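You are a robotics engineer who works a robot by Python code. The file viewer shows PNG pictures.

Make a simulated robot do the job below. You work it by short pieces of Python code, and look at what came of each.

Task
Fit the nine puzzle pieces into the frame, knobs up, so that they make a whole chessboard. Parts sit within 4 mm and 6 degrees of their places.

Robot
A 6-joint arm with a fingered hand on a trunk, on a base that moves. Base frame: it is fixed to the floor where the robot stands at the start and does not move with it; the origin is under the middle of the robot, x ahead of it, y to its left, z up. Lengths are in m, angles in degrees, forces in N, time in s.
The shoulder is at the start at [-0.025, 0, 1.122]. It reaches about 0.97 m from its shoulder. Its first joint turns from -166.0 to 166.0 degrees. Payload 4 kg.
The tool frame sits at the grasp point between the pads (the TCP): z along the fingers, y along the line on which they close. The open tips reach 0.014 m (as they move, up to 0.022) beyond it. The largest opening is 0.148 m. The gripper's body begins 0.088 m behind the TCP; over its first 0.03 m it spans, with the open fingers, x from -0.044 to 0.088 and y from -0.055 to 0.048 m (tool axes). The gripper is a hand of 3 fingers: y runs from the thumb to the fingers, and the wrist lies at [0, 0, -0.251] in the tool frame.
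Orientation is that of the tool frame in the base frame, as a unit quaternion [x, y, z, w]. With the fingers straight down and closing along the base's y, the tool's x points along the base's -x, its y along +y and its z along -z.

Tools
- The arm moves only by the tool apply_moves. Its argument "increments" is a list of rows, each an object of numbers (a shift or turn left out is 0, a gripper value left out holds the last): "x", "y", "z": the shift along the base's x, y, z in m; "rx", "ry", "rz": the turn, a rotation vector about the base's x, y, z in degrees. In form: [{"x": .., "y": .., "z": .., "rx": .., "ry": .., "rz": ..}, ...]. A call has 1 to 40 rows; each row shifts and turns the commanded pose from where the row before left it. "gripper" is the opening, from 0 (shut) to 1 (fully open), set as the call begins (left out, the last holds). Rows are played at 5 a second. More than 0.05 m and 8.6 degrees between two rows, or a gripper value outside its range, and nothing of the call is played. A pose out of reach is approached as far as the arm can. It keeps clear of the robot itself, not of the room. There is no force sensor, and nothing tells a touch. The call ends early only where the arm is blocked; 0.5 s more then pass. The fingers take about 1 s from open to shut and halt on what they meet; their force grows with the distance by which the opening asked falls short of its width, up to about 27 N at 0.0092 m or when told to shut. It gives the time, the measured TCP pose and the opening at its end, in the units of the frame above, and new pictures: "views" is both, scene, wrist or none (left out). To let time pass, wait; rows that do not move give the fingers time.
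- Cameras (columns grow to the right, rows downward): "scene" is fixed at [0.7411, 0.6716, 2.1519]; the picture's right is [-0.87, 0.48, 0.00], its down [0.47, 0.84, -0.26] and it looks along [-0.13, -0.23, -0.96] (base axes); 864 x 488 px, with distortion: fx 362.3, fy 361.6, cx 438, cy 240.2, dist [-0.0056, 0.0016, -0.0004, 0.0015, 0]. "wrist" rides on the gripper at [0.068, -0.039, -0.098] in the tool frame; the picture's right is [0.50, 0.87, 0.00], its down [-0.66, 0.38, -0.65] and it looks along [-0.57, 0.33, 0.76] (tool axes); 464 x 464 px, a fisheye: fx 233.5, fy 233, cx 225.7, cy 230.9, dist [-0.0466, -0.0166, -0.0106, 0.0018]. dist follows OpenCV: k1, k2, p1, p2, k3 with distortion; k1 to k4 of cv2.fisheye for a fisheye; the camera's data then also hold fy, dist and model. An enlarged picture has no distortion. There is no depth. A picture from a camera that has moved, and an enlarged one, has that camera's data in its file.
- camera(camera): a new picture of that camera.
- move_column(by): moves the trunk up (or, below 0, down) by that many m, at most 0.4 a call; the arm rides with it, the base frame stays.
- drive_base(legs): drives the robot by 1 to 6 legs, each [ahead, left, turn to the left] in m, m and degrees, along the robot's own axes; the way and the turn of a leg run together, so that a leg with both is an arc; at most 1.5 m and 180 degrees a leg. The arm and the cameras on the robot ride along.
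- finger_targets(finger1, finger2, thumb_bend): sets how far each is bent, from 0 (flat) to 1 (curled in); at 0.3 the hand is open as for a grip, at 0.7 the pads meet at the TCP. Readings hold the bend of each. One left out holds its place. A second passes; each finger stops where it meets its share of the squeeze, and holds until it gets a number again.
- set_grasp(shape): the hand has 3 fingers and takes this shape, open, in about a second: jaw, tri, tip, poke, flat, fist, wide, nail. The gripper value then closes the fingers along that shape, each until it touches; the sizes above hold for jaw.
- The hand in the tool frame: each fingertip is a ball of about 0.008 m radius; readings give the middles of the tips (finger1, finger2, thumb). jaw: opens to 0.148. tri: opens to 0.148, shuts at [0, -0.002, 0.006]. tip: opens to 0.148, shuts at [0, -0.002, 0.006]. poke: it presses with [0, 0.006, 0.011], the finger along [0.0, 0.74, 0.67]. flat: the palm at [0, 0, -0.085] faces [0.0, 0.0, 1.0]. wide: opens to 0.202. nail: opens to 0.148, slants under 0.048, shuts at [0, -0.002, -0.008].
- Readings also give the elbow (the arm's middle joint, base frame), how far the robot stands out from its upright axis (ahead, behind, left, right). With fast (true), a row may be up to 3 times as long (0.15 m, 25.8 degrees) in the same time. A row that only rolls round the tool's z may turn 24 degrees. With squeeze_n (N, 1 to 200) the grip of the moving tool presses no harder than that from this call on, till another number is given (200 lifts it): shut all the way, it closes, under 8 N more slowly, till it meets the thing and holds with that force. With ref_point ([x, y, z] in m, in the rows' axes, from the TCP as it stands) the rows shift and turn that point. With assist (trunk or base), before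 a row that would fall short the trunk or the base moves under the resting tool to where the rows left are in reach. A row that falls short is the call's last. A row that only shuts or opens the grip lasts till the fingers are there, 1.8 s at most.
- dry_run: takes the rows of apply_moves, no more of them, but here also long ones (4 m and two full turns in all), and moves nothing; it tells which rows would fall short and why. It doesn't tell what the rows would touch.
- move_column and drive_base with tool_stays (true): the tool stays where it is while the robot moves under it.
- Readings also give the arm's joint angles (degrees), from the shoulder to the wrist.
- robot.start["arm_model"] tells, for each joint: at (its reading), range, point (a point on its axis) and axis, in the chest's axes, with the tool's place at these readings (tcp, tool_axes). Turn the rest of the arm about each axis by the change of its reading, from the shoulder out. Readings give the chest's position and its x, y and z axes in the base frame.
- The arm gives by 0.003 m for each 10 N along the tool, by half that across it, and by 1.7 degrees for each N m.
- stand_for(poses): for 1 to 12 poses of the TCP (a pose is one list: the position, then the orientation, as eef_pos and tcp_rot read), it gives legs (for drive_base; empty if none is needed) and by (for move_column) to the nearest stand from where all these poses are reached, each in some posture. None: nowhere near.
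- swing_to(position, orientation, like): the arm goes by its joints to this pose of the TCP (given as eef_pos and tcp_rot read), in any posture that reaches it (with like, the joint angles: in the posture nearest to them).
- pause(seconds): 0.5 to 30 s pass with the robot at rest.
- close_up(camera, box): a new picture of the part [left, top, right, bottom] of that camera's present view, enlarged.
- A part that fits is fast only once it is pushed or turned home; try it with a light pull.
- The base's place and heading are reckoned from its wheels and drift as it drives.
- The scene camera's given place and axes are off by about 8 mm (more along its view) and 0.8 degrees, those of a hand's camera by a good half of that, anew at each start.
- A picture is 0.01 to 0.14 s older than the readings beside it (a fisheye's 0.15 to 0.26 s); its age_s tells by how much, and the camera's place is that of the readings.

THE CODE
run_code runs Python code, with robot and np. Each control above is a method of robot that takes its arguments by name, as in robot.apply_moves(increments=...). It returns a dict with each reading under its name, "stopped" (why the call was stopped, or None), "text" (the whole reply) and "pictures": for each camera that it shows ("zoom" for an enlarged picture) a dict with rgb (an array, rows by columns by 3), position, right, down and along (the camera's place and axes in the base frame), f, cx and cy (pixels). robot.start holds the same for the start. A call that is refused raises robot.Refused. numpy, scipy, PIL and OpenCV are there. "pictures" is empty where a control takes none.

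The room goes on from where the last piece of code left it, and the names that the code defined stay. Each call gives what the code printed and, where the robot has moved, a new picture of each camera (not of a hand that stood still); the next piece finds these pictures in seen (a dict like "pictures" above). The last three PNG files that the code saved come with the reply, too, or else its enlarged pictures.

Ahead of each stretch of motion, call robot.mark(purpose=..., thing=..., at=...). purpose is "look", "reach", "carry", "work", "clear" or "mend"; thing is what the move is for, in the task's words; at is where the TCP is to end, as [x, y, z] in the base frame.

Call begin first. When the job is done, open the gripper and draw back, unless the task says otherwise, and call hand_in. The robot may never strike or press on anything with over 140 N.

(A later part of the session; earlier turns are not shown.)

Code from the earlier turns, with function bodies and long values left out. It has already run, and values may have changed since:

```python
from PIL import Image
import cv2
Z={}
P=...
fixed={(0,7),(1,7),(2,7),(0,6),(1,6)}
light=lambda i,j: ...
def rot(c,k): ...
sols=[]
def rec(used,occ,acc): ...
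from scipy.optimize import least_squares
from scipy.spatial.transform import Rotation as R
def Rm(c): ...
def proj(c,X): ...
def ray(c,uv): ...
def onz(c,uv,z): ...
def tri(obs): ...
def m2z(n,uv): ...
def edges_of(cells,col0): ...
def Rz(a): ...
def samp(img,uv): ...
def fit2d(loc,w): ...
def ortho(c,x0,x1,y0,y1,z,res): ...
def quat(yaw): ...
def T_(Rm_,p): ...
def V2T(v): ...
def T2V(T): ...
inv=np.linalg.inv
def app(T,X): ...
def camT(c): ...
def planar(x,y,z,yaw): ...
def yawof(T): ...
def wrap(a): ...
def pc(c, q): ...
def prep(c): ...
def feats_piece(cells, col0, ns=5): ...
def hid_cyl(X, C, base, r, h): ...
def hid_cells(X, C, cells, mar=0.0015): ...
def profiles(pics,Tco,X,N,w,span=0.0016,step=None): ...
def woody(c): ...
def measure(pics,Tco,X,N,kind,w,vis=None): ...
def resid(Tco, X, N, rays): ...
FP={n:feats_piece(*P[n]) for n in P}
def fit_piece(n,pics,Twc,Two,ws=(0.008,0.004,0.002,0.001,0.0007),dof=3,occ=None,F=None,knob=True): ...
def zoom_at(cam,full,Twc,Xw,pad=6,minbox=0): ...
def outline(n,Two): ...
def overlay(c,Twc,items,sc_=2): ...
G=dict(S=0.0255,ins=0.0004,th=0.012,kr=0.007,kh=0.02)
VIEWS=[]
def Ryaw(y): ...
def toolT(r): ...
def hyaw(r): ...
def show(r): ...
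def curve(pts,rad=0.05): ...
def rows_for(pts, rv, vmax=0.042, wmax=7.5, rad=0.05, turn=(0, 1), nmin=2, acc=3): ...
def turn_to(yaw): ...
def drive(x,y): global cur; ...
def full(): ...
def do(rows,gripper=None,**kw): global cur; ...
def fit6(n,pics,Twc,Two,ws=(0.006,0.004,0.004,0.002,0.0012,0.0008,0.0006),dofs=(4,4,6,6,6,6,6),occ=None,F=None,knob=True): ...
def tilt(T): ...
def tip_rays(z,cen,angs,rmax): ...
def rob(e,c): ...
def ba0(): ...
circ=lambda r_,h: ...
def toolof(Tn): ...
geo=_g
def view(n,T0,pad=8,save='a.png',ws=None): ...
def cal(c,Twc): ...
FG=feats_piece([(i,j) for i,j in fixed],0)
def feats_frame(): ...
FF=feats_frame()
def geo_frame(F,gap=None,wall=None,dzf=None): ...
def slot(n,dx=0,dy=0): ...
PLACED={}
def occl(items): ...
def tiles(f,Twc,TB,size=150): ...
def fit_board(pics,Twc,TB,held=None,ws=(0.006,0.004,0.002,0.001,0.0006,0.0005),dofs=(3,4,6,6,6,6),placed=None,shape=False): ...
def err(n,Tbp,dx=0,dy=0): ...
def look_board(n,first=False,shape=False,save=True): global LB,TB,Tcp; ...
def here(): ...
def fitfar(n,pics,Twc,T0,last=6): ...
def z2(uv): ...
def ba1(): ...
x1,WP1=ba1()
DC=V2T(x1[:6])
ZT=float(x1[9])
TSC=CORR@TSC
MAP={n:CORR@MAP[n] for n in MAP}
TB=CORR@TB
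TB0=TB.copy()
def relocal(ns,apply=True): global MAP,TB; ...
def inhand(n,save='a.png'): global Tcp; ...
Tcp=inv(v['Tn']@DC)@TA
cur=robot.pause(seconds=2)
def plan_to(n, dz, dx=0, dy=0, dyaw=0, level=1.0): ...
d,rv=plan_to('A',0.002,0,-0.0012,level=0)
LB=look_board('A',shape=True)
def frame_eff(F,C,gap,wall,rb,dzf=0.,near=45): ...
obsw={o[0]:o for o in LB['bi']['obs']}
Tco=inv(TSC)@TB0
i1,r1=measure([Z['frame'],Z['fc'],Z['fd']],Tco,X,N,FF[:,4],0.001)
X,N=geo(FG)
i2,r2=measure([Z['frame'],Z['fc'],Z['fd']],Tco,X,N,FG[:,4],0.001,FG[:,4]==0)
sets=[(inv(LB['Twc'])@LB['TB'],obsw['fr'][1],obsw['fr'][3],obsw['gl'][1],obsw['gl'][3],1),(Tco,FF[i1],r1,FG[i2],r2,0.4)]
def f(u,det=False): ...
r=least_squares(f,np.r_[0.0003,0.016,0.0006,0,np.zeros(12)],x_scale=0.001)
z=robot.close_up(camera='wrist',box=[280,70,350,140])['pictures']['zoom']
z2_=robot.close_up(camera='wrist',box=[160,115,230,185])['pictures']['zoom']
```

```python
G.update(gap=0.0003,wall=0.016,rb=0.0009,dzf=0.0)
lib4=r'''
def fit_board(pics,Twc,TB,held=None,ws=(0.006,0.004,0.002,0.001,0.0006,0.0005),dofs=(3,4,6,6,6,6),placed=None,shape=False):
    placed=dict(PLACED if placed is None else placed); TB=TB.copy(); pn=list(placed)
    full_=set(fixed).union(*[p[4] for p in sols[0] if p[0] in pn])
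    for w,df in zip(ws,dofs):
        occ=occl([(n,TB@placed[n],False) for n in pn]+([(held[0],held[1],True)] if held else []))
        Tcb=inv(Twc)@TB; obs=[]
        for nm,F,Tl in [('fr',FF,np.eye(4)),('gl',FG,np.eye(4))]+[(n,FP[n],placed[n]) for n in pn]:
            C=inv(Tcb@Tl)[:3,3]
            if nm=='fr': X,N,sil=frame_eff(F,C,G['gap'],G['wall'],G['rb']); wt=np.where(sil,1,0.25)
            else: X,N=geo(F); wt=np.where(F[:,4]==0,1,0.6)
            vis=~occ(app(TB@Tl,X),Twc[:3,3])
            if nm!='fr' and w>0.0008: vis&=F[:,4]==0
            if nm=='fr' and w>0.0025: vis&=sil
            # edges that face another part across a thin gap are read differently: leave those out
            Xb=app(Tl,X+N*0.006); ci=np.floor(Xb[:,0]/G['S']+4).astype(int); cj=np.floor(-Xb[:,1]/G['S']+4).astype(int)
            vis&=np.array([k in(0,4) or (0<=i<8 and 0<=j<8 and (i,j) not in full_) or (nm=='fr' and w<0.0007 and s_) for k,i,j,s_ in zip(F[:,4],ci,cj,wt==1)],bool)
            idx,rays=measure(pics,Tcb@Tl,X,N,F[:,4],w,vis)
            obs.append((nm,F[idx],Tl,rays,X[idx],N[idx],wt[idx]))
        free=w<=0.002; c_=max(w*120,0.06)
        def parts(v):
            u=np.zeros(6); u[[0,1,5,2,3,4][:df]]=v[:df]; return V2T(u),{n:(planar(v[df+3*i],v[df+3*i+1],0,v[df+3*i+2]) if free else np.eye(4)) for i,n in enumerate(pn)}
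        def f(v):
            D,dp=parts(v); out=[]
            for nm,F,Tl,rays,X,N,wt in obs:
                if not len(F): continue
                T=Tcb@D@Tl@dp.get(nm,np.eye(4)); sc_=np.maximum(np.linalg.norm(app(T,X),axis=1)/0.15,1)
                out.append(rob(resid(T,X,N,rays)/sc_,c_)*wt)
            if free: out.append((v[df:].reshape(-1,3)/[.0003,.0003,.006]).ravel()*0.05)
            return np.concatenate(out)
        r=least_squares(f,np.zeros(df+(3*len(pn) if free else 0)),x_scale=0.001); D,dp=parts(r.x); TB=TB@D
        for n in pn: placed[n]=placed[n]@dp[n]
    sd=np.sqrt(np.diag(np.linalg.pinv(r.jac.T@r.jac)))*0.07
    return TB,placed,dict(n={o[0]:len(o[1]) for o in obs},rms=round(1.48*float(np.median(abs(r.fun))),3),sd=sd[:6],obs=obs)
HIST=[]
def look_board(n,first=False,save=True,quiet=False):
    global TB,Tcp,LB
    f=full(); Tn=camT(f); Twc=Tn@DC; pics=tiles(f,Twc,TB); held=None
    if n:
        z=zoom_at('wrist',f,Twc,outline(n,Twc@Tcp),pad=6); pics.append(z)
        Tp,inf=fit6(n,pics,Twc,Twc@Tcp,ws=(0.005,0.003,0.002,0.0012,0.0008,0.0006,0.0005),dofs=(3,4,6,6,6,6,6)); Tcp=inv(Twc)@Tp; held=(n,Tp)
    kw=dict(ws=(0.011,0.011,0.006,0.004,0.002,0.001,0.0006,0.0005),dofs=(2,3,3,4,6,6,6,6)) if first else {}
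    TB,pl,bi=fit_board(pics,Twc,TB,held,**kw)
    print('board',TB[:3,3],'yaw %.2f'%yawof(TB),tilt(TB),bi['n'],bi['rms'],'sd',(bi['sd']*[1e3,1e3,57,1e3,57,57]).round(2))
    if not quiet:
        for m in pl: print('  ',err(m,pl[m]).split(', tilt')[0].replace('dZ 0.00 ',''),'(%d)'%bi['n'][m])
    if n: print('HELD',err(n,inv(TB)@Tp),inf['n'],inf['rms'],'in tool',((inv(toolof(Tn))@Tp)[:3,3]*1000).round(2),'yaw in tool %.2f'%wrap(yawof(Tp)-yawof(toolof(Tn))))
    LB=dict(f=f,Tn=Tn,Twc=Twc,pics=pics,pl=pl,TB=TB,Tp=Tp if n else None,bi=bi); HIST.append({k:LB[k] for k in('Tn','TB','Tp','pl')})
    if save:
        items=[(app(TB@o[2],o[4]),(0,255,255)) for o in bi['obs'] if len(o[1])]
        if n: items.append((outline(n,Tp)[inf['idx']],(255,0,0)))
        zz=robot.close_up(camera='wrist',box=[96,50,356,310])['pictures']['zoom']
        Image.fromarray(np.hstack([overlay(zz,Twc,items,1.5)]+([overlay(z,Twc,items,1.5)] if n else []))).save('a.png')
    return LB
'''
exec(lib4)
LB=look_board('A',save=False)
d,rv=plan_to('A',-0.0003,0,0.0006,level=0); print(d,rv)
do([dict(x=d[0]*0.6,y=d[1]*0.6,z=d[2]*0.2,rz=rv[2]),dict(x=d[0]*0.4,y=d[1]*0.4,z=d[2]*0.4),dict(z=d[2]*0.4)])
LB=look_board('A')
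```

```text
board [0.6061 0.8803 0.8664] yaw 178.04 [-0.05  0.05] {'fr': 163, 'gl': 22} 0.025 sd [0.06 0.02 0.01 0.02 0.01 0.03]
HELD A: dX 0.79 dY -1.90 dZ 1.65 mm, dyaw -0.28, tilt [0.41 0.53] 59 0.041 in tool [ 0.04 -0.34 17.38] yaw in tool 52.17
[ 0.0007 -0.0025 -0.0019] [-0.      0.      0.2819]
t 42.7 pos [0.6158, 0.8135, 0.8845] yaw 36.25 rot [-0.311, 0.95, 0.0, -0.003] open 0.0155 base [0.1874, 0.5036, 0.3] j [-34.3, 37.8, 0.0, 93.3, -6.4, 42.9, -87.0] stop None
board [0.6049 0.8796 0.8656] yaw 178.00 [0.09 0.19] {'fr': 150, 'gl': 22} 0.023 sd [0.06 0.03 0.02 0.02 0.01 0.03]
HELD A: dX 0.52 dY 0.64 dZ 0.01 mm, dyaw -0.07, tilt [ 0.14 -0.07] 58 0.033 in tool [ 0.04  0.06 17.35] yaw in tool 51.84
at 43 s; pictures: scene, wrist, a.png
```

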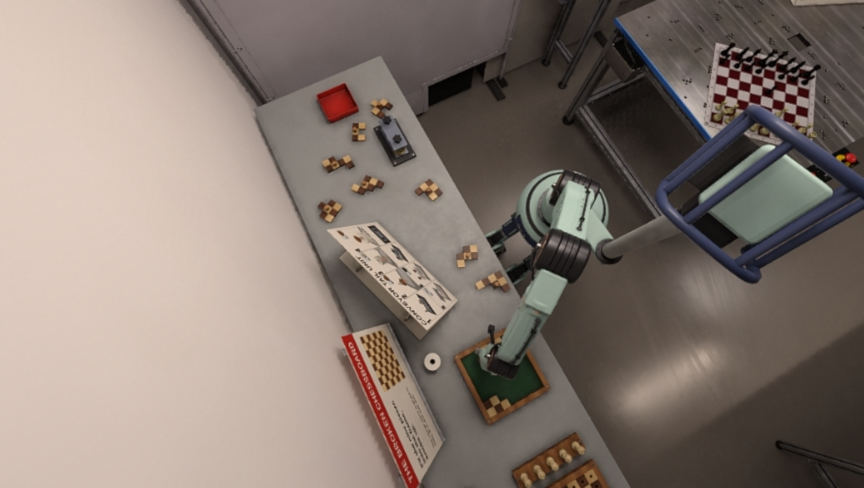

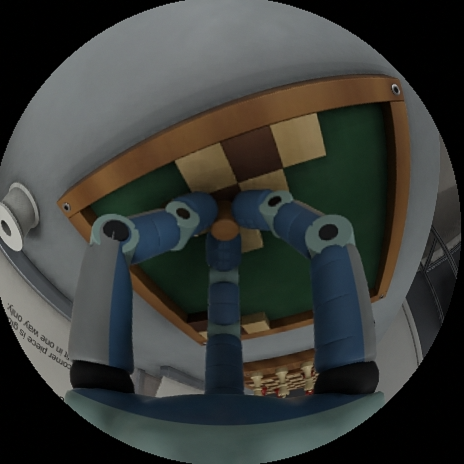

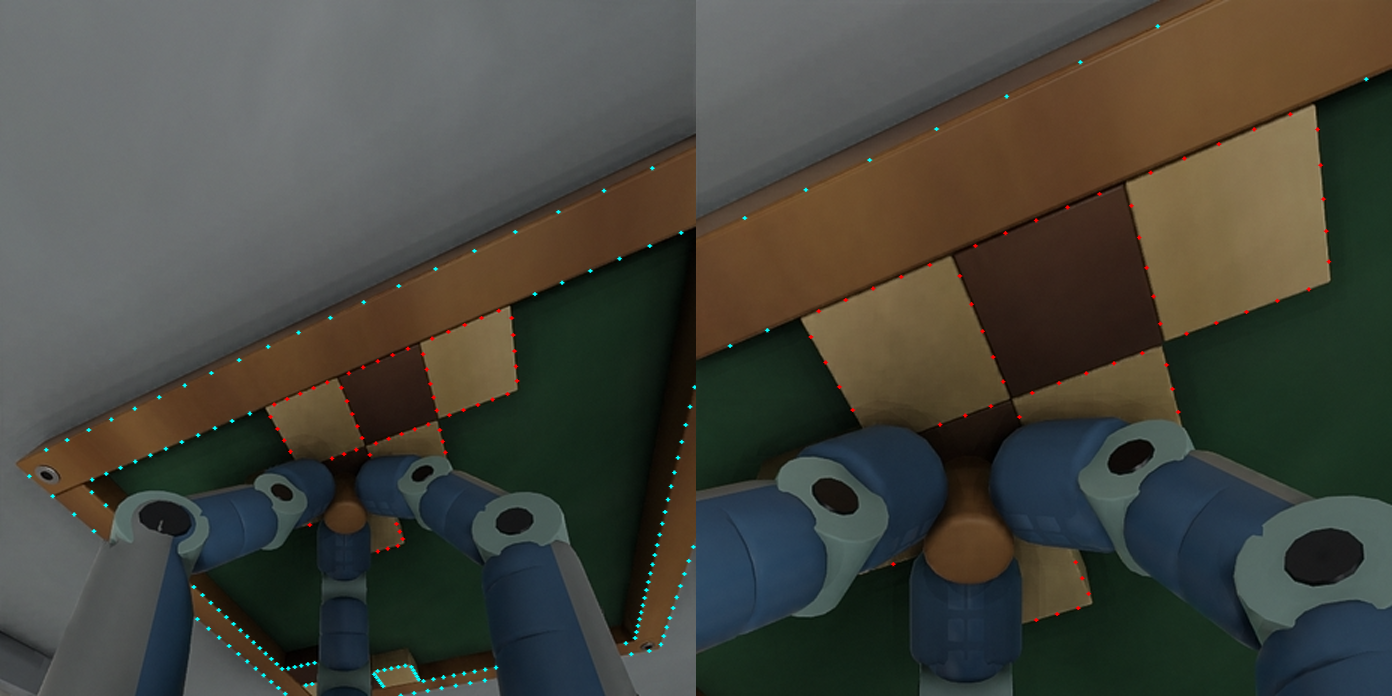

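```python
do([dict(x=0.0007,y=0.0002)])
LB=look_board('A',save=False)
robot.mark(purpose='clear',thing='puzzle piece A, set in the frame',at=[0.616,0.814,0.93])
do([{'z':0}],gripper=0.2); print(cur['fingertips'])
LB=look_board('A')
```

```text
t 43.3 pos [0.616, 0.8135, 0.8845] yaw 36.25 rot [-0.311, 0.95, 0.0, -0.003] open 0.0156 base [0.1874, 0.5035, 0.3] j [-34.3, 37.9, 0.0, 93.1, -6.3, 43.1, -87.1] stop None
board [0.6054 0.8797 0.8657] yaw 178.03 [0.16 0.24] {'fr': 150, 'gl': 22} 0.024 sd [0.06 0.02 0.02 0.02 0.01 0.03]
HELD A: dX 0.59 dY 0.65 dZ -0.01 mm, dyaw -0.05, tilt [ 0.1  -0.07] 58 0.052 in tool [-0.16  0.06 17.26] yaw in tool 51.88
t 44.3 pos [0.617, 0.8133, 0.8839] yaw 36.25 rot [-0.311, 0.95, -0.001, -0.003] open 0.0296 base [0.1874, 0.5035, 0.3] j [-34.2, 38.0, 0.0, 93.1, -6.4, 43.0, -87.1] stop None
[[0.0192, 0.0109, 0.0058], [-0.0191, 0.0115, 0.0057], [-0.0005, -0.0223, 0.0063]]
board [0.6044 0.8799 0.8665] yaw 178.13 [0.04 0.05] {'fr': 151, 'gl': 24} 0.024 sd [0.06 0.03 0.02 0.02 0.01 0.03]
HELD A: dX 0.42 dY 0.63 dZ 0.01 mm, dyaw -0.13, tilt [ 0.07 -0.07] 67 0.035 in tool [-0.06  1.25 16.08] yaw in tool 51.82
at 44 s; pictures: scene, wrist, a.png
```

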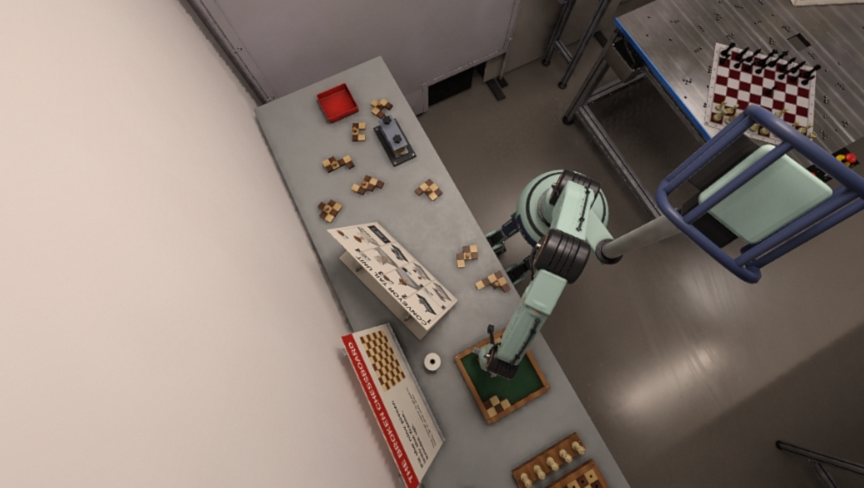

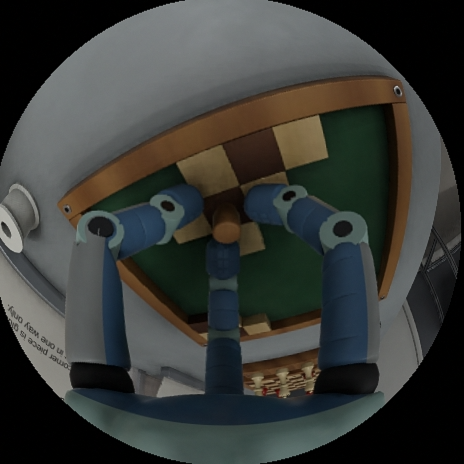

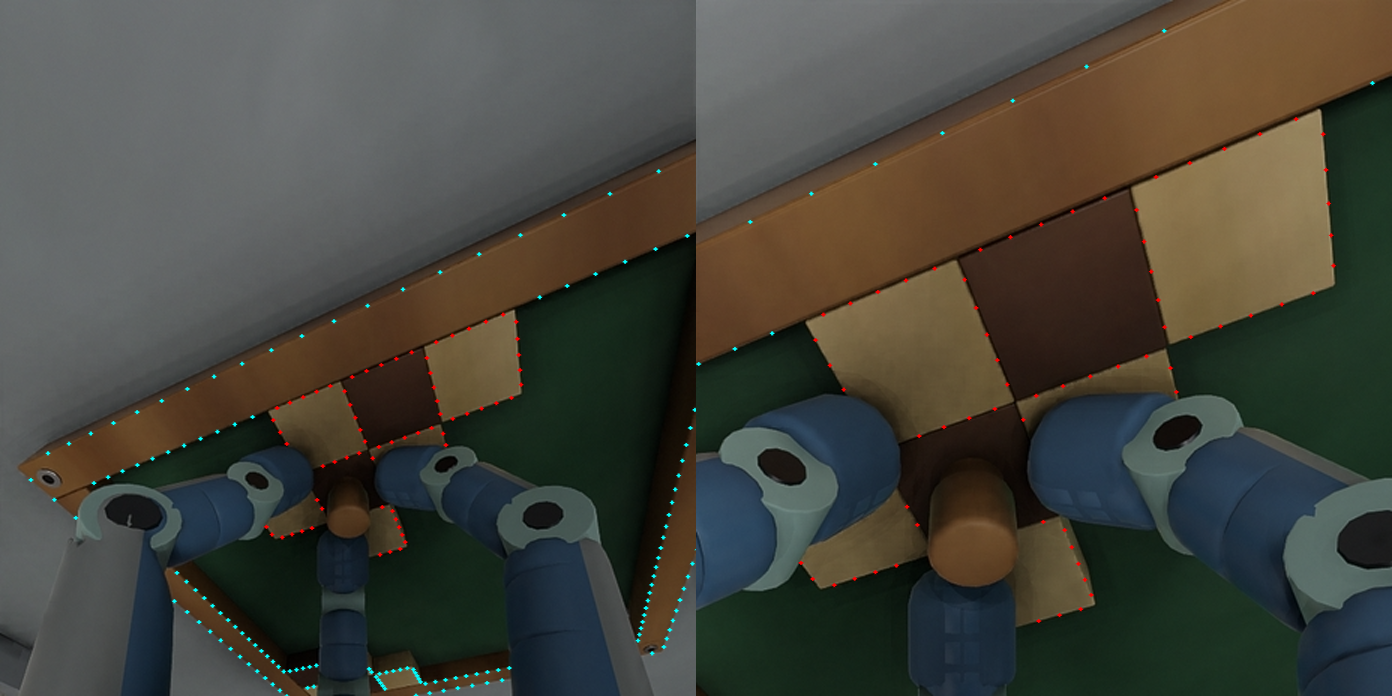

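```python
def flat(T,z=None): return planar(T[0,3],T[1,3],T[2,3] if z is None else z,np.radians(yawof(T)))
PLACED['A']=flat(inv(LB['TB'])@LB['Tp'],0)
TB0s=flat(planar(-0.0014,-0.0004,0,0)@TB0)     # the board in the same map as MAP
REL={n:inv(TB0s)@MAP[n] for n in MAP}
def where(n): return flat(flat(TB)@REL[n],ZT)
def see(n,T0,save='a.png'):
    f=full(); Tn=camT(f); Twc=Tn@DC
    z=zoom_at('wrist',f,Twc,outline(n,T0),pad=14,minbox=60)
    T,inf=fitfar(n,[z],Twc,T0); v=dict(Tn=Tn,T=T,inf=inf)
    print(n,T[:3,3],'yaw %.2f'%yawof(T),'tilt',tilt(T),inf['n'],inf['rms'],'in tool mm',((inv(toolof(Tn))@T)[:3,3]*1000).round(2),'off map',((T[:3,3]-T0[:3,3])*1000).round(1))
    if save: Image.fromarray(overlay(z,Twc,[(outline(n,T),(255,0,0))],1.5)).save(save)
    return v
def run(rows,**kw):
    t=robot.dry_run(increments=rows)['text']
    if not t.startswith('every row'): print(t); raise RuntimeError('out of reach')
    return do(rows,**kw)
g=where('I')[:3,3]; p0=np.array(cur['eef_pos']); print(g)
robot.mark(purpose='reach',thing='puzzle piece I',at=[float(g[0]),float(g[1]),0.878])
run(rows_for([p0,p0+[0,0,0.055],[g[0],g[1],0.94],[g[0],g[1],0.912]],[0,0,0-hyaw(cur)],rad=0.028,turn=(0.2,0.95),vmax=0.04),gripper=0.24)
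v=see('I',where('I'))
```

```text
[0.4631 0.6172 0.86  ]
t 46.9 pos [0.4623, 0.618, 0.9093] yaw -0.34 rot [0.003, 1.0, -0.001, -0.001] open 0.035 base [0.1874, 0.5035, 0.3] j [-21.0, 11.1, 0.0, 139.2, -7.3, 22.8, -61.7] stop None
I [0.4647 0.6166 0.8598] yaw 178.34 tilt [0.85 0.62] 61 0.049 in tool mm [-1.59 -1.3  49.56] off map [ 1.7 -0.7 -0.3]
at 47 s; pictures: scene, wrist, a.png
```

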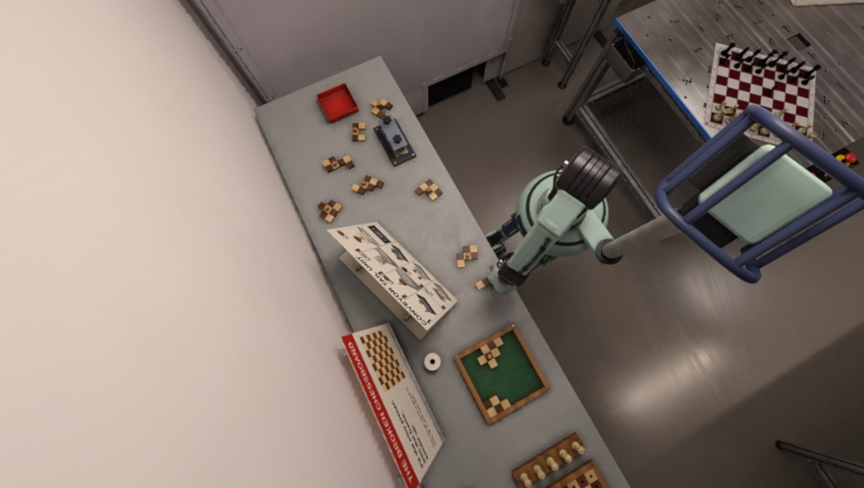

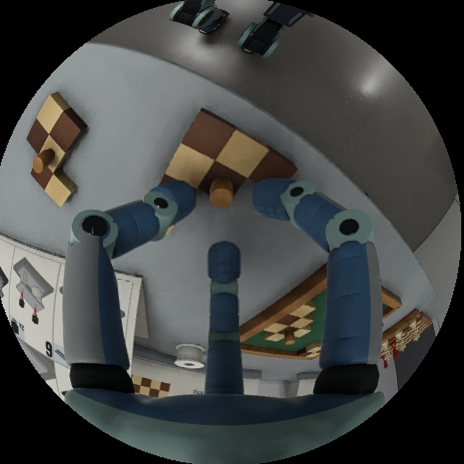

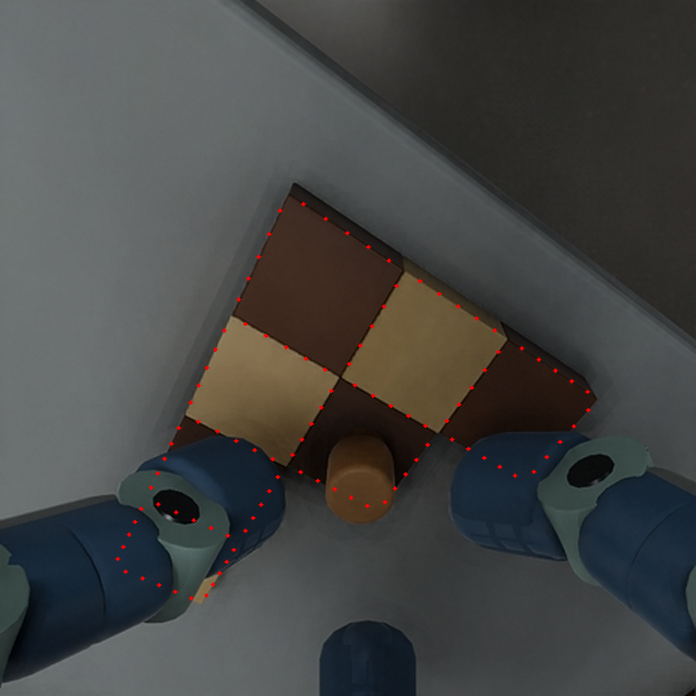

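```python
def grasp(n,v,grip=0.09):
    global Tcp
    d=v['T'][:3,3]+[0,0,0.0185]-toolof(v['Tn'])[:3,3]
    run(rows_for([np.zeros(3),d],[0,0,0],vmax=0.014,acc=2))
    do([{'z':0}],gripper=grip); print(cur['fingertips'],cur['bend'])
    Tcp=inv(camT(full())@DC)@flat(v['T'])
    return inhand(n)
T,inf=grasp('I',v)
```

```text
t 48.0 pos [0.4646, 0.6162, 0.8817] yaw -0.23 rot [0.002, 1.0, -0.001, -0.001] open 0.035 base [0.1874, 0.5035, 0.3] j [-20.4, 16.2, 0.0, 139.4, -9.3, 17.5, -60.3] stop None
t 49.3 pos [0.4647, 0.6159, 0.882] yaw -0.23 rot [0.002, 1.0, -0.001, -0.001] open 0.0143 base [0.1874, 0.5035, 0.3] j [-20.4, 16.2, 0.0, 139.4, -9.3, 17.5, -60.3] stop None
[[0.0111, 0.0064, 0.0046], [-0.0119, 0.007, 0.0044], [-0.0001, -0.0133, 0.0052]] [0.68, 0.68, 0.66]
I in tool mm [-0.48 -0.   18.93] yaw in tool -2.40 tilt in tool [-0.   -0.77] world [0.4653 0.6161 0.8605] 177.33 [ 0.04 -0.76] 52 0.057
at 49 s; pictures: scene, wrist, a.png
```

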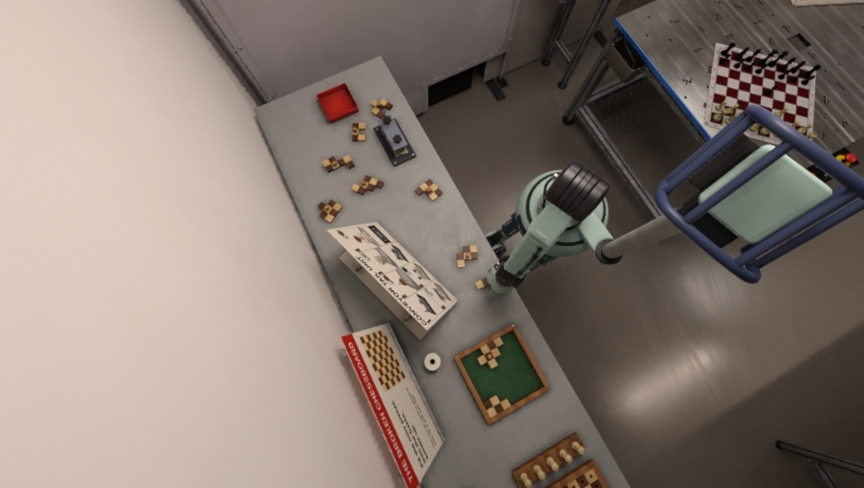

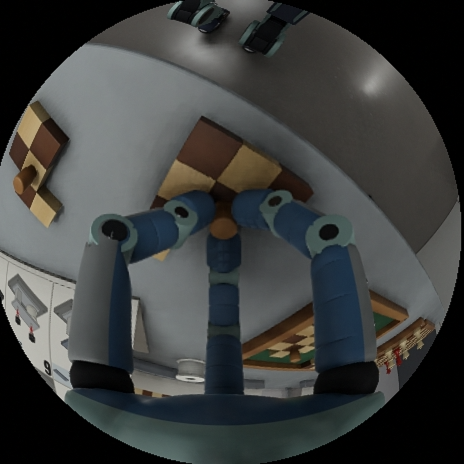

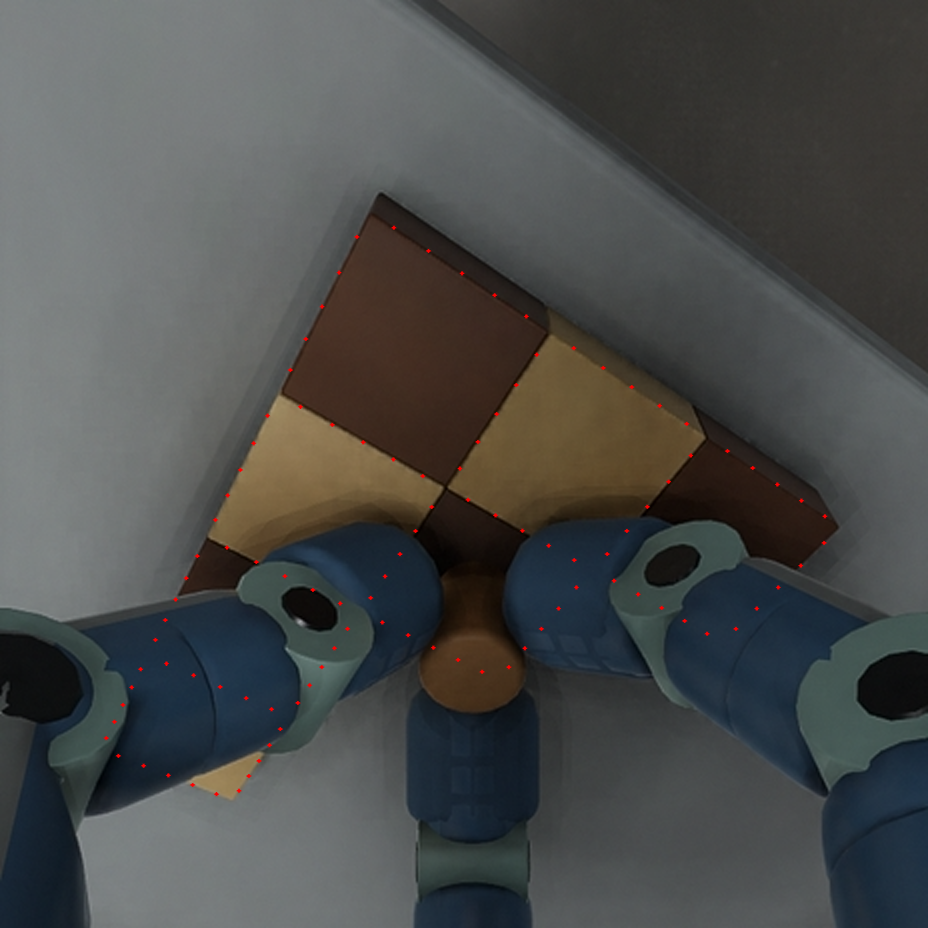

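```python
def carry_local(n,T,via=None,dz=0.018,zc=0.937,vmax=0.032):
    Tt=here(); want=flat(TB)@planar(0,0,dz,0)@slot(n); dy=wrap(yawof(want)-yawof(T))
    p0=Tt[:3,3]; end=want[:3,3]+Rz(np.radians(dy))@(p0-T[:3,3])
    robot.mark(purpose='carry',thing='puzzle piece %s to its place in the frame'%n,at=[float(end[0]),float(end[1]),float(end[2]-dz)])
    pts=([p0,[p0[0],p0[1],zc]] if p0[2]<zc-0.01 else [p0])+(via or [])+[[end[0],end[1],zc],end]
    rows=rows_for(pts,[0,0,dy],vmax=vmax,wmax=6.5,rad=0.03,turn=(0.15 if p0[2]<0.9 else 0,0.85),acc=4)
    print(len(rows),'rows, turn %.1f'%dy); run(rows); print(cur['fingertips'],cur['bend'])
carry_local('I',T)
T,inf=inhand('I',None)
LB=look_board('I')
```

```text
25 rows, turn 90.8
t 54.7 pos [0.6656, 0.8122, 0.905] yaw 90.49 rot [0.71, -0.704, 0.003, -0.001] open 0.0151 base [0.1874, 0.5035, 0.3] j [-31.7, 40.5, 0.0, 83.0, -5.7, 50.0, -144.9] stop None
[[0.012, 0.0073, 0.0047], [-0.0119, 0.007, 0.0044], [0.0008, -0.0144, 0.005]] [0.68, 0.67, 0.66]
I in tool mm [-0.65 -0.49 18.63] yaw in tool -5.69 tilt in tool [ 0.75 -2.59] world [0.6661 0.813  0.8862] -95.26 [ 2.4  -0.57] 41 0.111
board [0.6052 0.8806 0.866 ] yaw 178.12 [0.   0.03] {'fr': 123, 'gl': 44, 'A': 18} 0.022 sd [0.02 0.04 0.02 0.05 0.02 0.02]
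   A: dX 0.51 dY 0.64 mm, dyaw -0.10 (18)
HELD I: dX 2.05 dY 0.56 dZ 20.20 mm, dyaw -3.37, tilt [-2.43  0.5 ] 39 0.146 in tool [-0.69 -0.43 18.65] yaw in tool -5.67
at 55 s; pictures: scene, wrist, a.png
```

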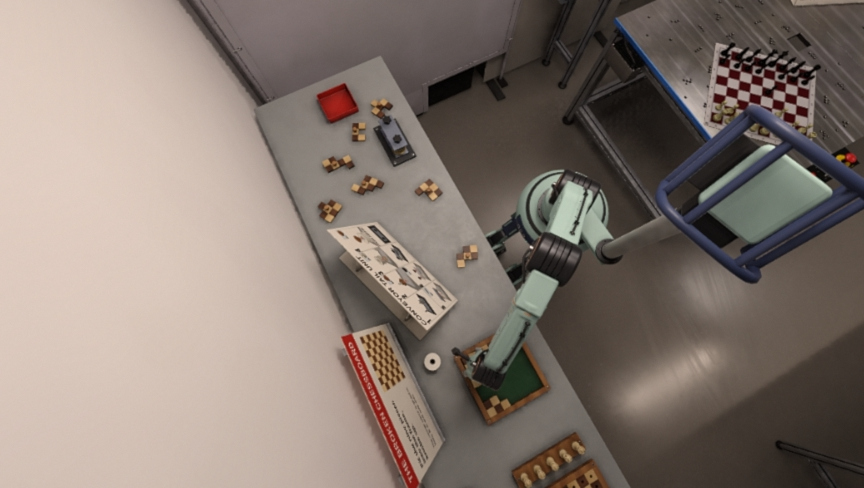

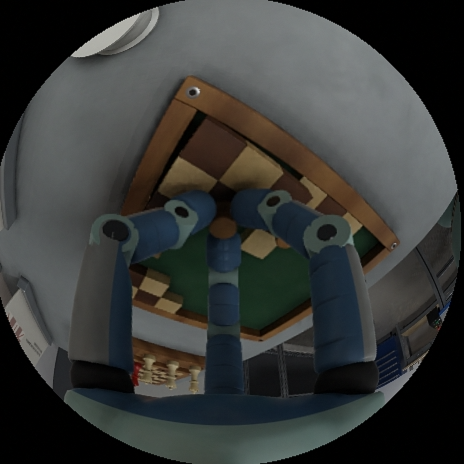

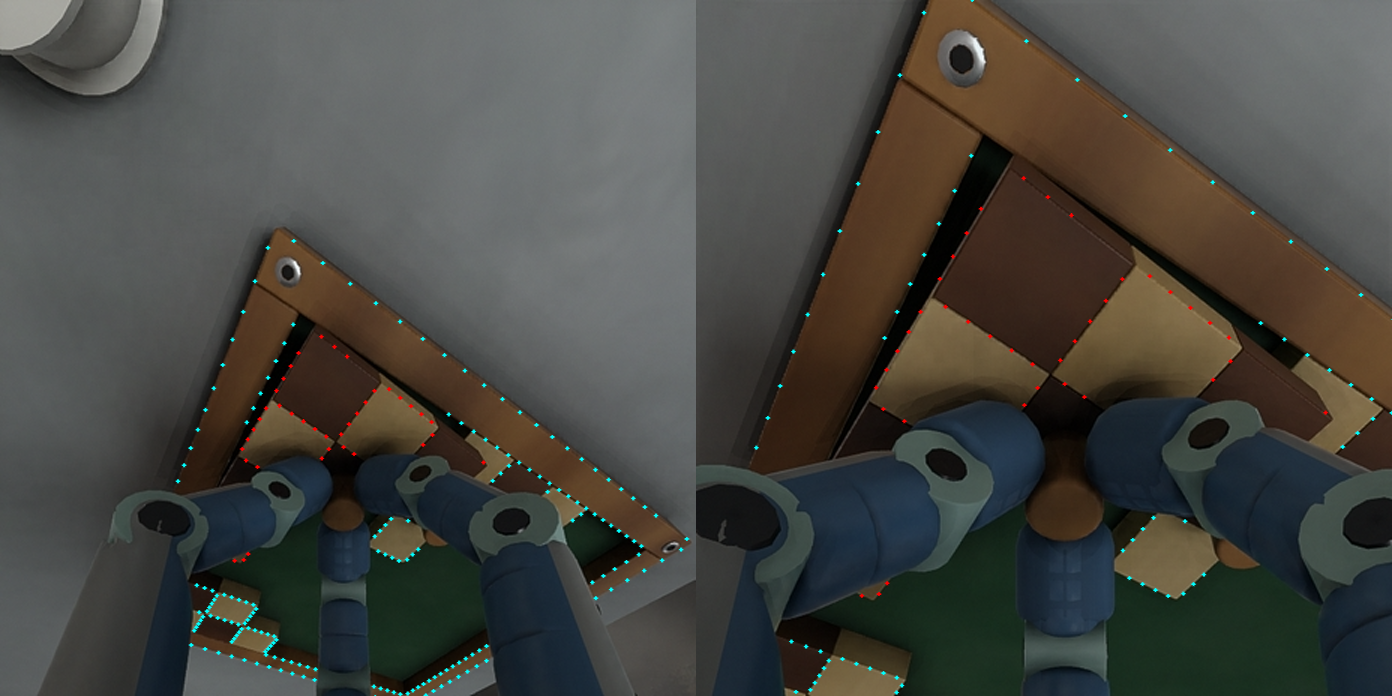

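```python
def dbg(n,Tp,inf,box,gain=2.0,sc_=3):
    z=robot.close_up(camera='wrist',box=box)['pictures']['zoom']; z=dict(z,rgb=np.clip(z['rgb']*gain,0,255).astype(np.uint8))
    im=overlay(z,LB['Twc'],[(outline(n,Tp),(255,0,0))],sc_)
    for u in (pc(z,inf['rays'])+0.5)*sc_-0.5: cv2.circle(im,(int(u[0]*16),int(u[1]*16)),24,(0,255,0),-1,cv2.LINE_AA,4)
    Image.fromarray(im).save('a.png')
Tp,inf=fit6('I',LB['pics'],LB['Twc'],LB['Tp'],ws=(0.001,0.0006),dofs=(6,6))
print(np.c_[FP['I'][inf['idx']],inf['e']].round(2))
dbg('I',Tp,inf,[145,105,325,285])
```

```text
[[ 0.5   0.36 -1.    0.    0.   -0.09]
 [ 0.5   0.18 -1.    0.    0.   -0.1 ]
 [ 1.18 -0.5   0.   -1.    0.   -0.  ]
 [ 1.36 -0.5   0.   -1.    0.    0.  ]
 [ 1.36  0.5   0.    1.    0.   -0.43]
 [ 1.18  0.5   0.    1.    0.   -0.42]
 [ 1.    0.5   0.    1.    0.   -0.44]
 [ 0.82  0.5   0.    1.    0.   -0.44]
 [ 0.64  0.5   0.    1.    0.   -0.43]
 [ 0.5   0.64  1.    0.    0.    0.14]
 [ 0.5   0.82  1.    0.    0.    0.1 ]
 [ 0.5   1.    1.    0.    0.    0.08]
 [ 0.5   1.18  1.    0.    0.    0.08]
 [ 0.5   1.36  1.    0.    0.    0.05]
 [-0.5   1.36 -1.    0.    0.    0.03]
 [-0.5   1.18 -1.    0.    0.    0.04]
 [ 0.18  0.5   0.   -1.    0.    0.29]
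 [ 0.36  0.5   0.   -1.    0.    0.28]
 [-2.5   0.64 -1.    0.    1.   -0.01]
 [-2.36  0.5   0.   -1.    1.    0.02]
 [-2.18  0.5   0.   -1.    1.    0.05]
 [ 1.5  -1.36  1.    0.    2.    0.23]
 [ 1.5   1.    1.    0.    2.   -0.19]
 [ 1.5   1.18  1.    0.    2.   -0.2 ]
 [ 1.5   1.36  1.    0.    2.   -0.26]
 [ 1.36  1.5   0.    1.    2.   -0.02]
 [ 1.18  1.5   0.    1.    2.   -0.04]
 [ 1.    1.5   0.    1.    2.   -0.02]
 [ 0.82  1.5   0.    1.    2.    0.01]
 [ 0.64  1.5   0.    1.    2.    0.06]
 [ 1.5  -0.36  1.    0.    1.   -0.01]
 [ 1.5  -0.18  1.    0.    1.   -0.03]
 [ 1.5   0.    1.    0.    1.   -0.07]
 [ 1.5   0.18  1.    0.    1.   -0.06]
 [ 1.5   0.36  1.    0.    1.   -0.12]
 [ 0.36  1.5   0.    1.    1.    0.08]
 [ 0.18  1.5   0.    1.    1.    0.11]
 [ 0.    1.5   0.    1.    1.    0.13]
 [-0.18  1.5   0.    1.    1.    0.16]
 [-0.36  1.5   0.    1.    1.    0.13]]
at 55 s; pictures: a.png
```

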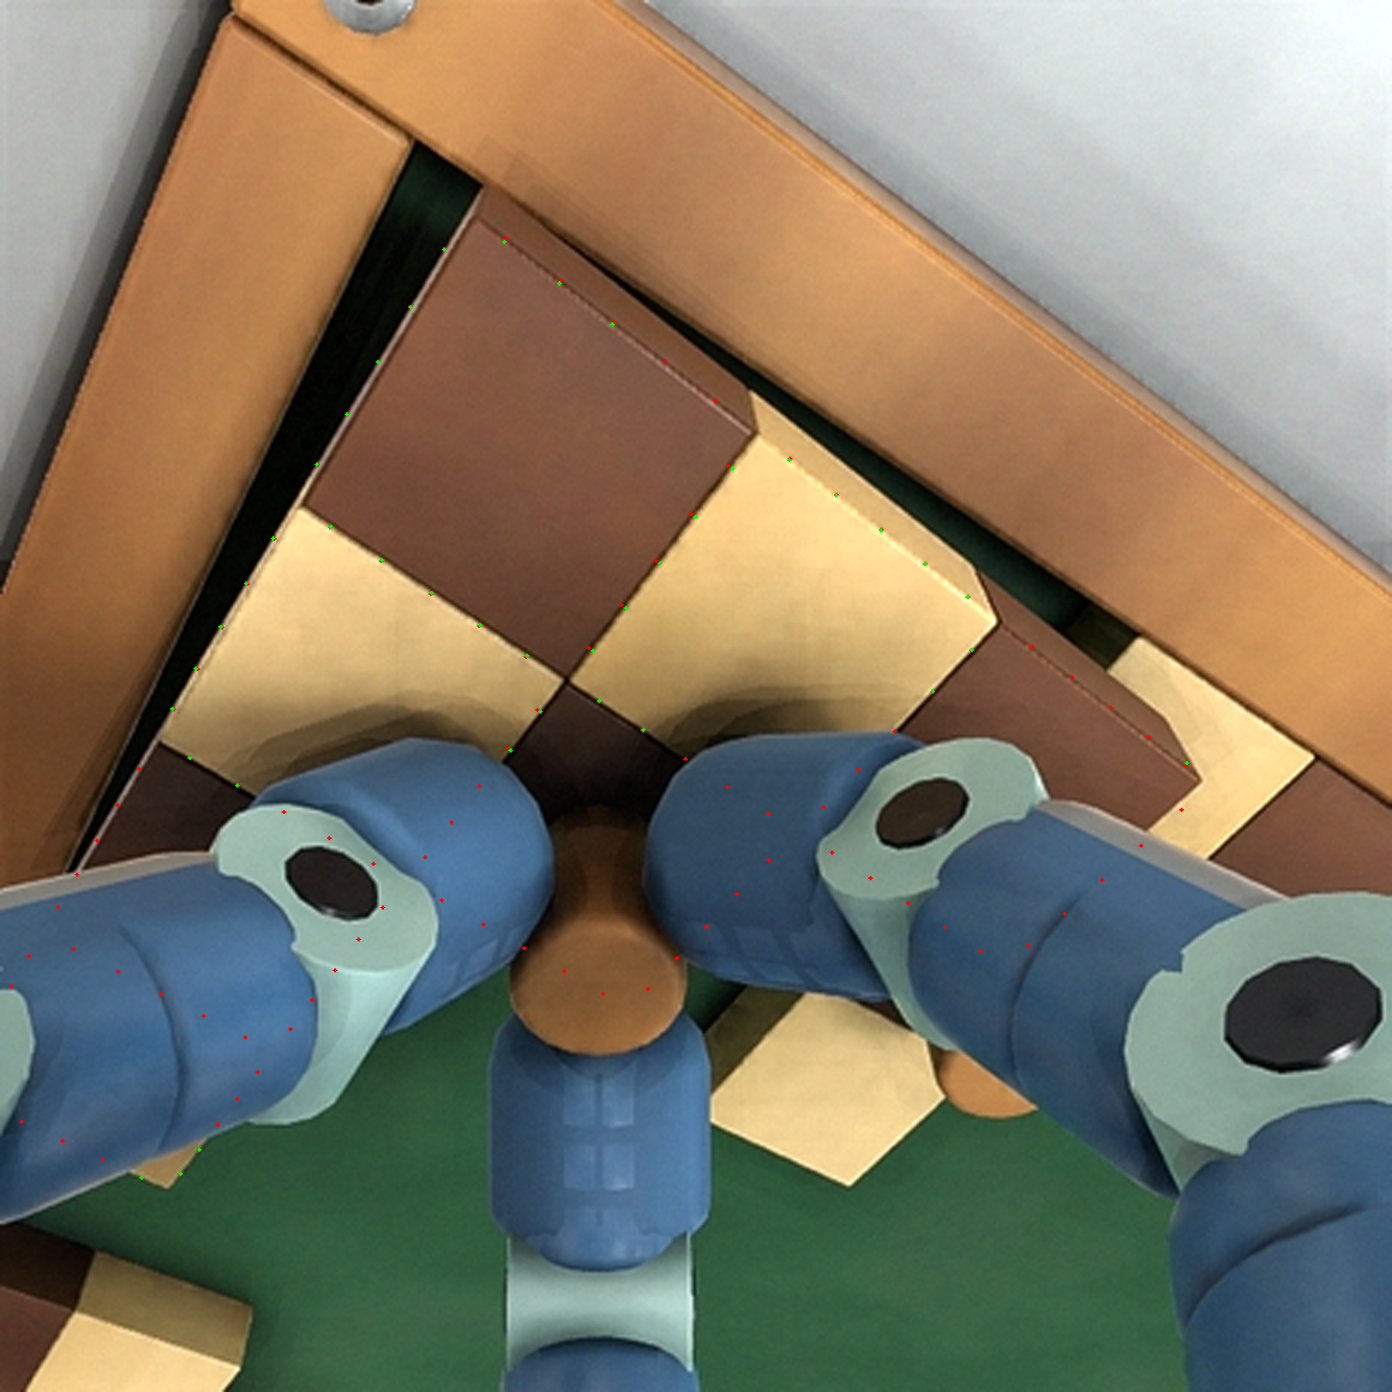

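```python
lib5=r'''
G.update(pin=0.0003,prb=0.0004,pb=-0.00014)
def feats_full(cells,col0,ns=7):
    F=feats_piece(cells,col0,ns); B=F[F[:,4]>0].copy(); B[:,4]=5; return np.vstack([F,B])
FQ={n:feats_full(*P[n]) for n in P}
def piece_eff(F,C,pin=None,prb=None,pb=None,th=None):
    pin=G['pin'] if pin is None else pin; rb=G['prb'] if prb is None else prb; pb=G['pb'] if pb is None else pb; th=G['th'] if th is None else th
    k=F[:,4]; N=np.c_[F[:,2:4],np.zeros(len(F))]
    X=np.c_[F[:,:2]*G['S']+F[:,2:4]*np.where(k==0,pb,-pin)[:,None],np.where(k==5,-th,0)]
    a=((C-X)*N).sum(1); h=C[2]-X[:,2]; ang=np.arctan2(-a,h); wside=th*a/np.hypot(a,h)
    top=(k==1)|(k==2); near=top&(a>0); ang=np.where(near,np.radians(45),ang)
    dz=np.where(k==5,rb*(np.sin(ang)+1),rb*(np.sin(ang)-1))
    X=X+(N*(rb*(np.cos(ang)-1))[:,None]+np.outer(dz,[0,0,1]))*(k>0)[:,None]
    wt=np.where(k==0,0.8,np.where(near,np.where(wside>0.0016,0.35,0),np.where(k==5,np.where(a>0,0.8,0),1.0)))
    return X,N,wt,near
def fit6(n,pics,Twc,Two,ws=(0.006,0.004,0.004,0.002,0.0012,0.0008,0.0006),dofs=(4,4,6,6,6,6,6),occ=None,bottom=True,**kw):
    F=FQ[n]; Two=Two.copy()
    for w,df in zip(ws,dofs):
        Tco=inv(Twc)@Two; C=inv(Tco)[:3,3]; X,N,wt,near=piece_eff(F,C)
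        vis=(wt>0)&~hid_cyl(X,C,np.zeros(3),G['kr']+0.002,G['kh']+0.001)
        b=F[:,4]==5
        vis&=~(b&hid_cells(X+N*0.002,C,P[n][0],0.0))
        if not bottom or w>0.0013: vis&=~b
        if occ: vis&=~occ(app(Two,X),Twc[:3,3])
        if w>0.0013: vis&=~near
        idx,rays=measure(pics,Tco,X,N,F[:,4],w,vis)
        if len(idx)<10: return Two,dict(n=len(idx),rms=9.9,idx=idx,rays=rays,X=X[idx],e=np.zeros(len(idx)))
        def D(v): 
            u=np.zeros(6); u[[0,1,5,2,3,4][:df]]=v; return V2T(u)
        def f(v):
            e=rob(resid(Tco@D(v),X[idx],N[idx],rays),max(w*120,0.06))*wt[idx]
            return np.r_[e,v[4:]*(8 if w>0.0013 else 0.5)] if df==6 else e
        r=least_squares(f,np.zeros(df),x_scale=[.001,.001,.02,.001,.02,.02][:df]); Two=Two@D(r.x)
    e=resid(inv(Twc)@Two,X[idx],N[idx],rays); sd=np.sqrt(np.diag(np.linalg.pinv(r.jac.T@r.jac)))*0.06
    return Two,dict(n=len(idx),rms=round(1.48*float(np.median(np.abs(e))),3),idx=idx,rays=rays,e=e,X=X[idx],sd=(sd*[1e3,1e3,57,1e3,57,57][:df]).round(2))
'''
exec(lib5)
data=[]
for n,pics,Twc,T0 in [('A',VIEWS[2]['pics'][:1],VIEWS[2]['Tn']@DC,WP1['A']),('A',VIEWS[3]['pics'],VIEWS[3]['Tn']@DC,WP1['A']),('E',VIEWS[4]['pics'],VIEWS[4]['Tn']@DC,WP1['E']),('G',VIEWS[4]['pics'],VIEWS[4]['Tn']@DC,WP1['G']),('I',LB['pics'],LB['Twc'],LB['Tp'])]:
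    T,inf=fit6(n,pics,Twc,T0); print(n,T[:3,3],yawof(T),tilt(T),inf['n'],inf['rms'],inf['sd']); data.append((n,inv(Twc)@T,inf))
def f(u,det=False):
    out=[]
    for k,(n,T0,inf) in enumerate(data):
        T=T0@V2T(u[4+6*k:10+6*k]); F=FQ[n][inf['idx']]; X,N,wt,near=piece_eff(F,inv(T)[:3,3],*u[:4]); e=resid(T,X,N,inf['rays']); out.append(rob(e,0.08)*wt)
        if det: print(n,[(nm,int(m.sum()),np.median(e[m]).round(2),np.std(e[m]).round(2)) for nm,m in(('in',F[:,4]==0),('near',near),('sil',(F[:,4]%5>0)&~near),('bot',F[:,4]==5)) if m.any()])
    return np.concatenate(out)
r=least_squares(f,np.r_[0.0003,0.0004,-0.00014,0.012,np.zeros(30)],x_scale=0.001); print(r.x[:4]*1000); f(r.x,True)
print(err('I',inv(LB['TB'])@T),inf['sd'])
print(err('I',inv(LB['TB'])@T@V2T(r.x[-6:])))
```

```text
A [ 0.8513 -0.315   0.8595] 176.9795074092021 [-0.12  0.14] 161 0.052 [0.02 0.01 0.02 0.05 0.08 0.08]
A [ 0.8519 -0.3145  0.8603] 176.9262957026983 [-0.13  0.09] 130 0.065 [0.02 0.01 0.03 0.04 0.06 0.05]
E [0.7097 0.0505 0.8587] 126.8410932719037 [-0.01  0.07] 161 0.046 [0.01 0.05 0.02 0.08 0.05 0.06]
G [0.5073 0.1969 0.8586] 102.22285260600249 [ 0.12 -0.08] 147 0.045 [0.1  0.01 0.03 0.12 0.06 0.05]
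I [0.6656 0.8135 0.8853] -95.66761952542521 [ 1.15 -0.84] 82 0.047 [0.02 0.02 0.03 0.07 0.11 0.07]
[ 0.4288  0.068  -0.1511 11.5875]
A [('in', 41, np.float64(-0.01), np.float64(0.03)), ('near', 28, np.float64(-0.04), np.float64(0.07)), ('sil', 60, np.float64(0.0), np.float64(0.03)), ('bot', 32, np.float64(-0.02), np.float64(0.16))]
A [('in', 41, np.float64(0.01), np.float64(0.03)), ('near', 28, np.float64(-0.05), np.float64(0.07)), ('sil', 38, np.float64(-0.0), np.float64(0.03)), ('bot', 23, np.float64(-0.01), np.float64(0.14))]
E [('in', 41, np.float64(-0.01), np.float64(0.03)), ('near', 28, np.float64(0.0), np.float64(0.04)), ('sil', 54, np.float64(0.0), np.float64(0.03)), ('bot', 38, np.float64(-0.01), np.float64(0.21))]
G [('in', 49, np.float64(-0.0), np.float64(0.04)), ('near', 21, np.float64(-0.03), np.float64(0.05)), ('sil', 56, np.float64(-0.0), np.float64(0.08)), ('bot', 21, np.float64(-0.0), np.float64(0.03))]
I [('in', 24, np.float64(0.01), np.float64(0.06)), ('near', 12, np.float64(-0.08), np.float64(0.1)), ('sil', 4, np.float64(0.07), np.float64(0.07)), ('bot', 42, np.float64(0.0), np.float64(0.12))]
I: dX 2.48 dY 0.17 dZ 19.28 mm, dyaw -3.79, tilt [-1.18  0.83] [0.02 0.02 0.03 0.07 0.11 0.07]
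I: dX 2.40 dY 0.33 dZ 19.47 mm, dyaw -3.78, tilt [-0.93  0.64]
at 55 s; pictures: none, as the robot has not moved
```

```python
G.update(pin=0.00043,prb=0.00007,pb=-0.00015,th=0.0116)
exec(lib4.replace("items.append((outline(n,Tp)[inf['idx']],(255,0,0)))","items.append((app(Tp,inf['X']),(255,0,0)))").replace("inf['n'],inf['rms'],'in tool'","inf['n'],inf['rms'],inf.get('sd'),'in tool'"))
LB=look_board('I',save=False,quiet=True)
def step(n,dz,dx=0,dy=0,dyaw=0,level=1.0,vmax=0.005,save=True,**kw):
    d,rv=plan_to(n,dz,dx,dy,dyaw,level); print('cmd mm',(d*1000).round(2),'deg',rv.round(2))
    do(rows_for([np.zeros(3),d],rv,vmax=vmax,wmax=2.5,acc=1.5,**kw))
    return look_board(n,save=save,quiet=True)
LB=step('I',0.0138,0.0002,0.0003)
```

```text
board [0.6052 0.8807 0.866 ] yaw 178.13 [-0.    0.02] {'fr': 125, 'gl': 44, 'A': 18} 0.023 sd [0.02 0.04 0.02 0.05 0.02 0.02]
HELD I: dX 2.40 dY 0.34 dZ 19.50 mm, dyaw -3.79, tilt [-0.9   0.63] 82 0.032 [0.02 0.02 0.03 0.07 0.11 0.07] in tool [-0.94 -0.09 19.37] yaw in tool -6.09
cmd mm [ 1.95  0.16 -5.69] deg [-0.63 -0.9   3.78]
t 55.4 pos [0.6673, 0.8126, 0.8993] yaw 94.13 rot [0.732, -0.681, 0.011, -0.001] open 0.0151 base [0.1874, 0.5035, 0.3] j [-32.0, 41.2, 0.0, 82.9, -6.7, 49.2, -147.7] stop None
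board [0.6063 0.8811 0.8635] yaw 178.63 [-0.27  0.17] {'fr': 102, 'gl': 37, 'A': 22} 0.017 sd [0.02 0.06 0.02 0.05 0.02 0.03]
HELD I: dX 0.53 dY -0.48 dZ 14.48 mm, dyaw -0.57, tilt [-0.47  0.31] 86 0.038 [0.02 0.02 0.03 0.07 0.11 0.07] in tool [-0.95 -0.1  19.39] yaw in tool -6.06
at 55 s; pictures: scene, wrist, a.png
```

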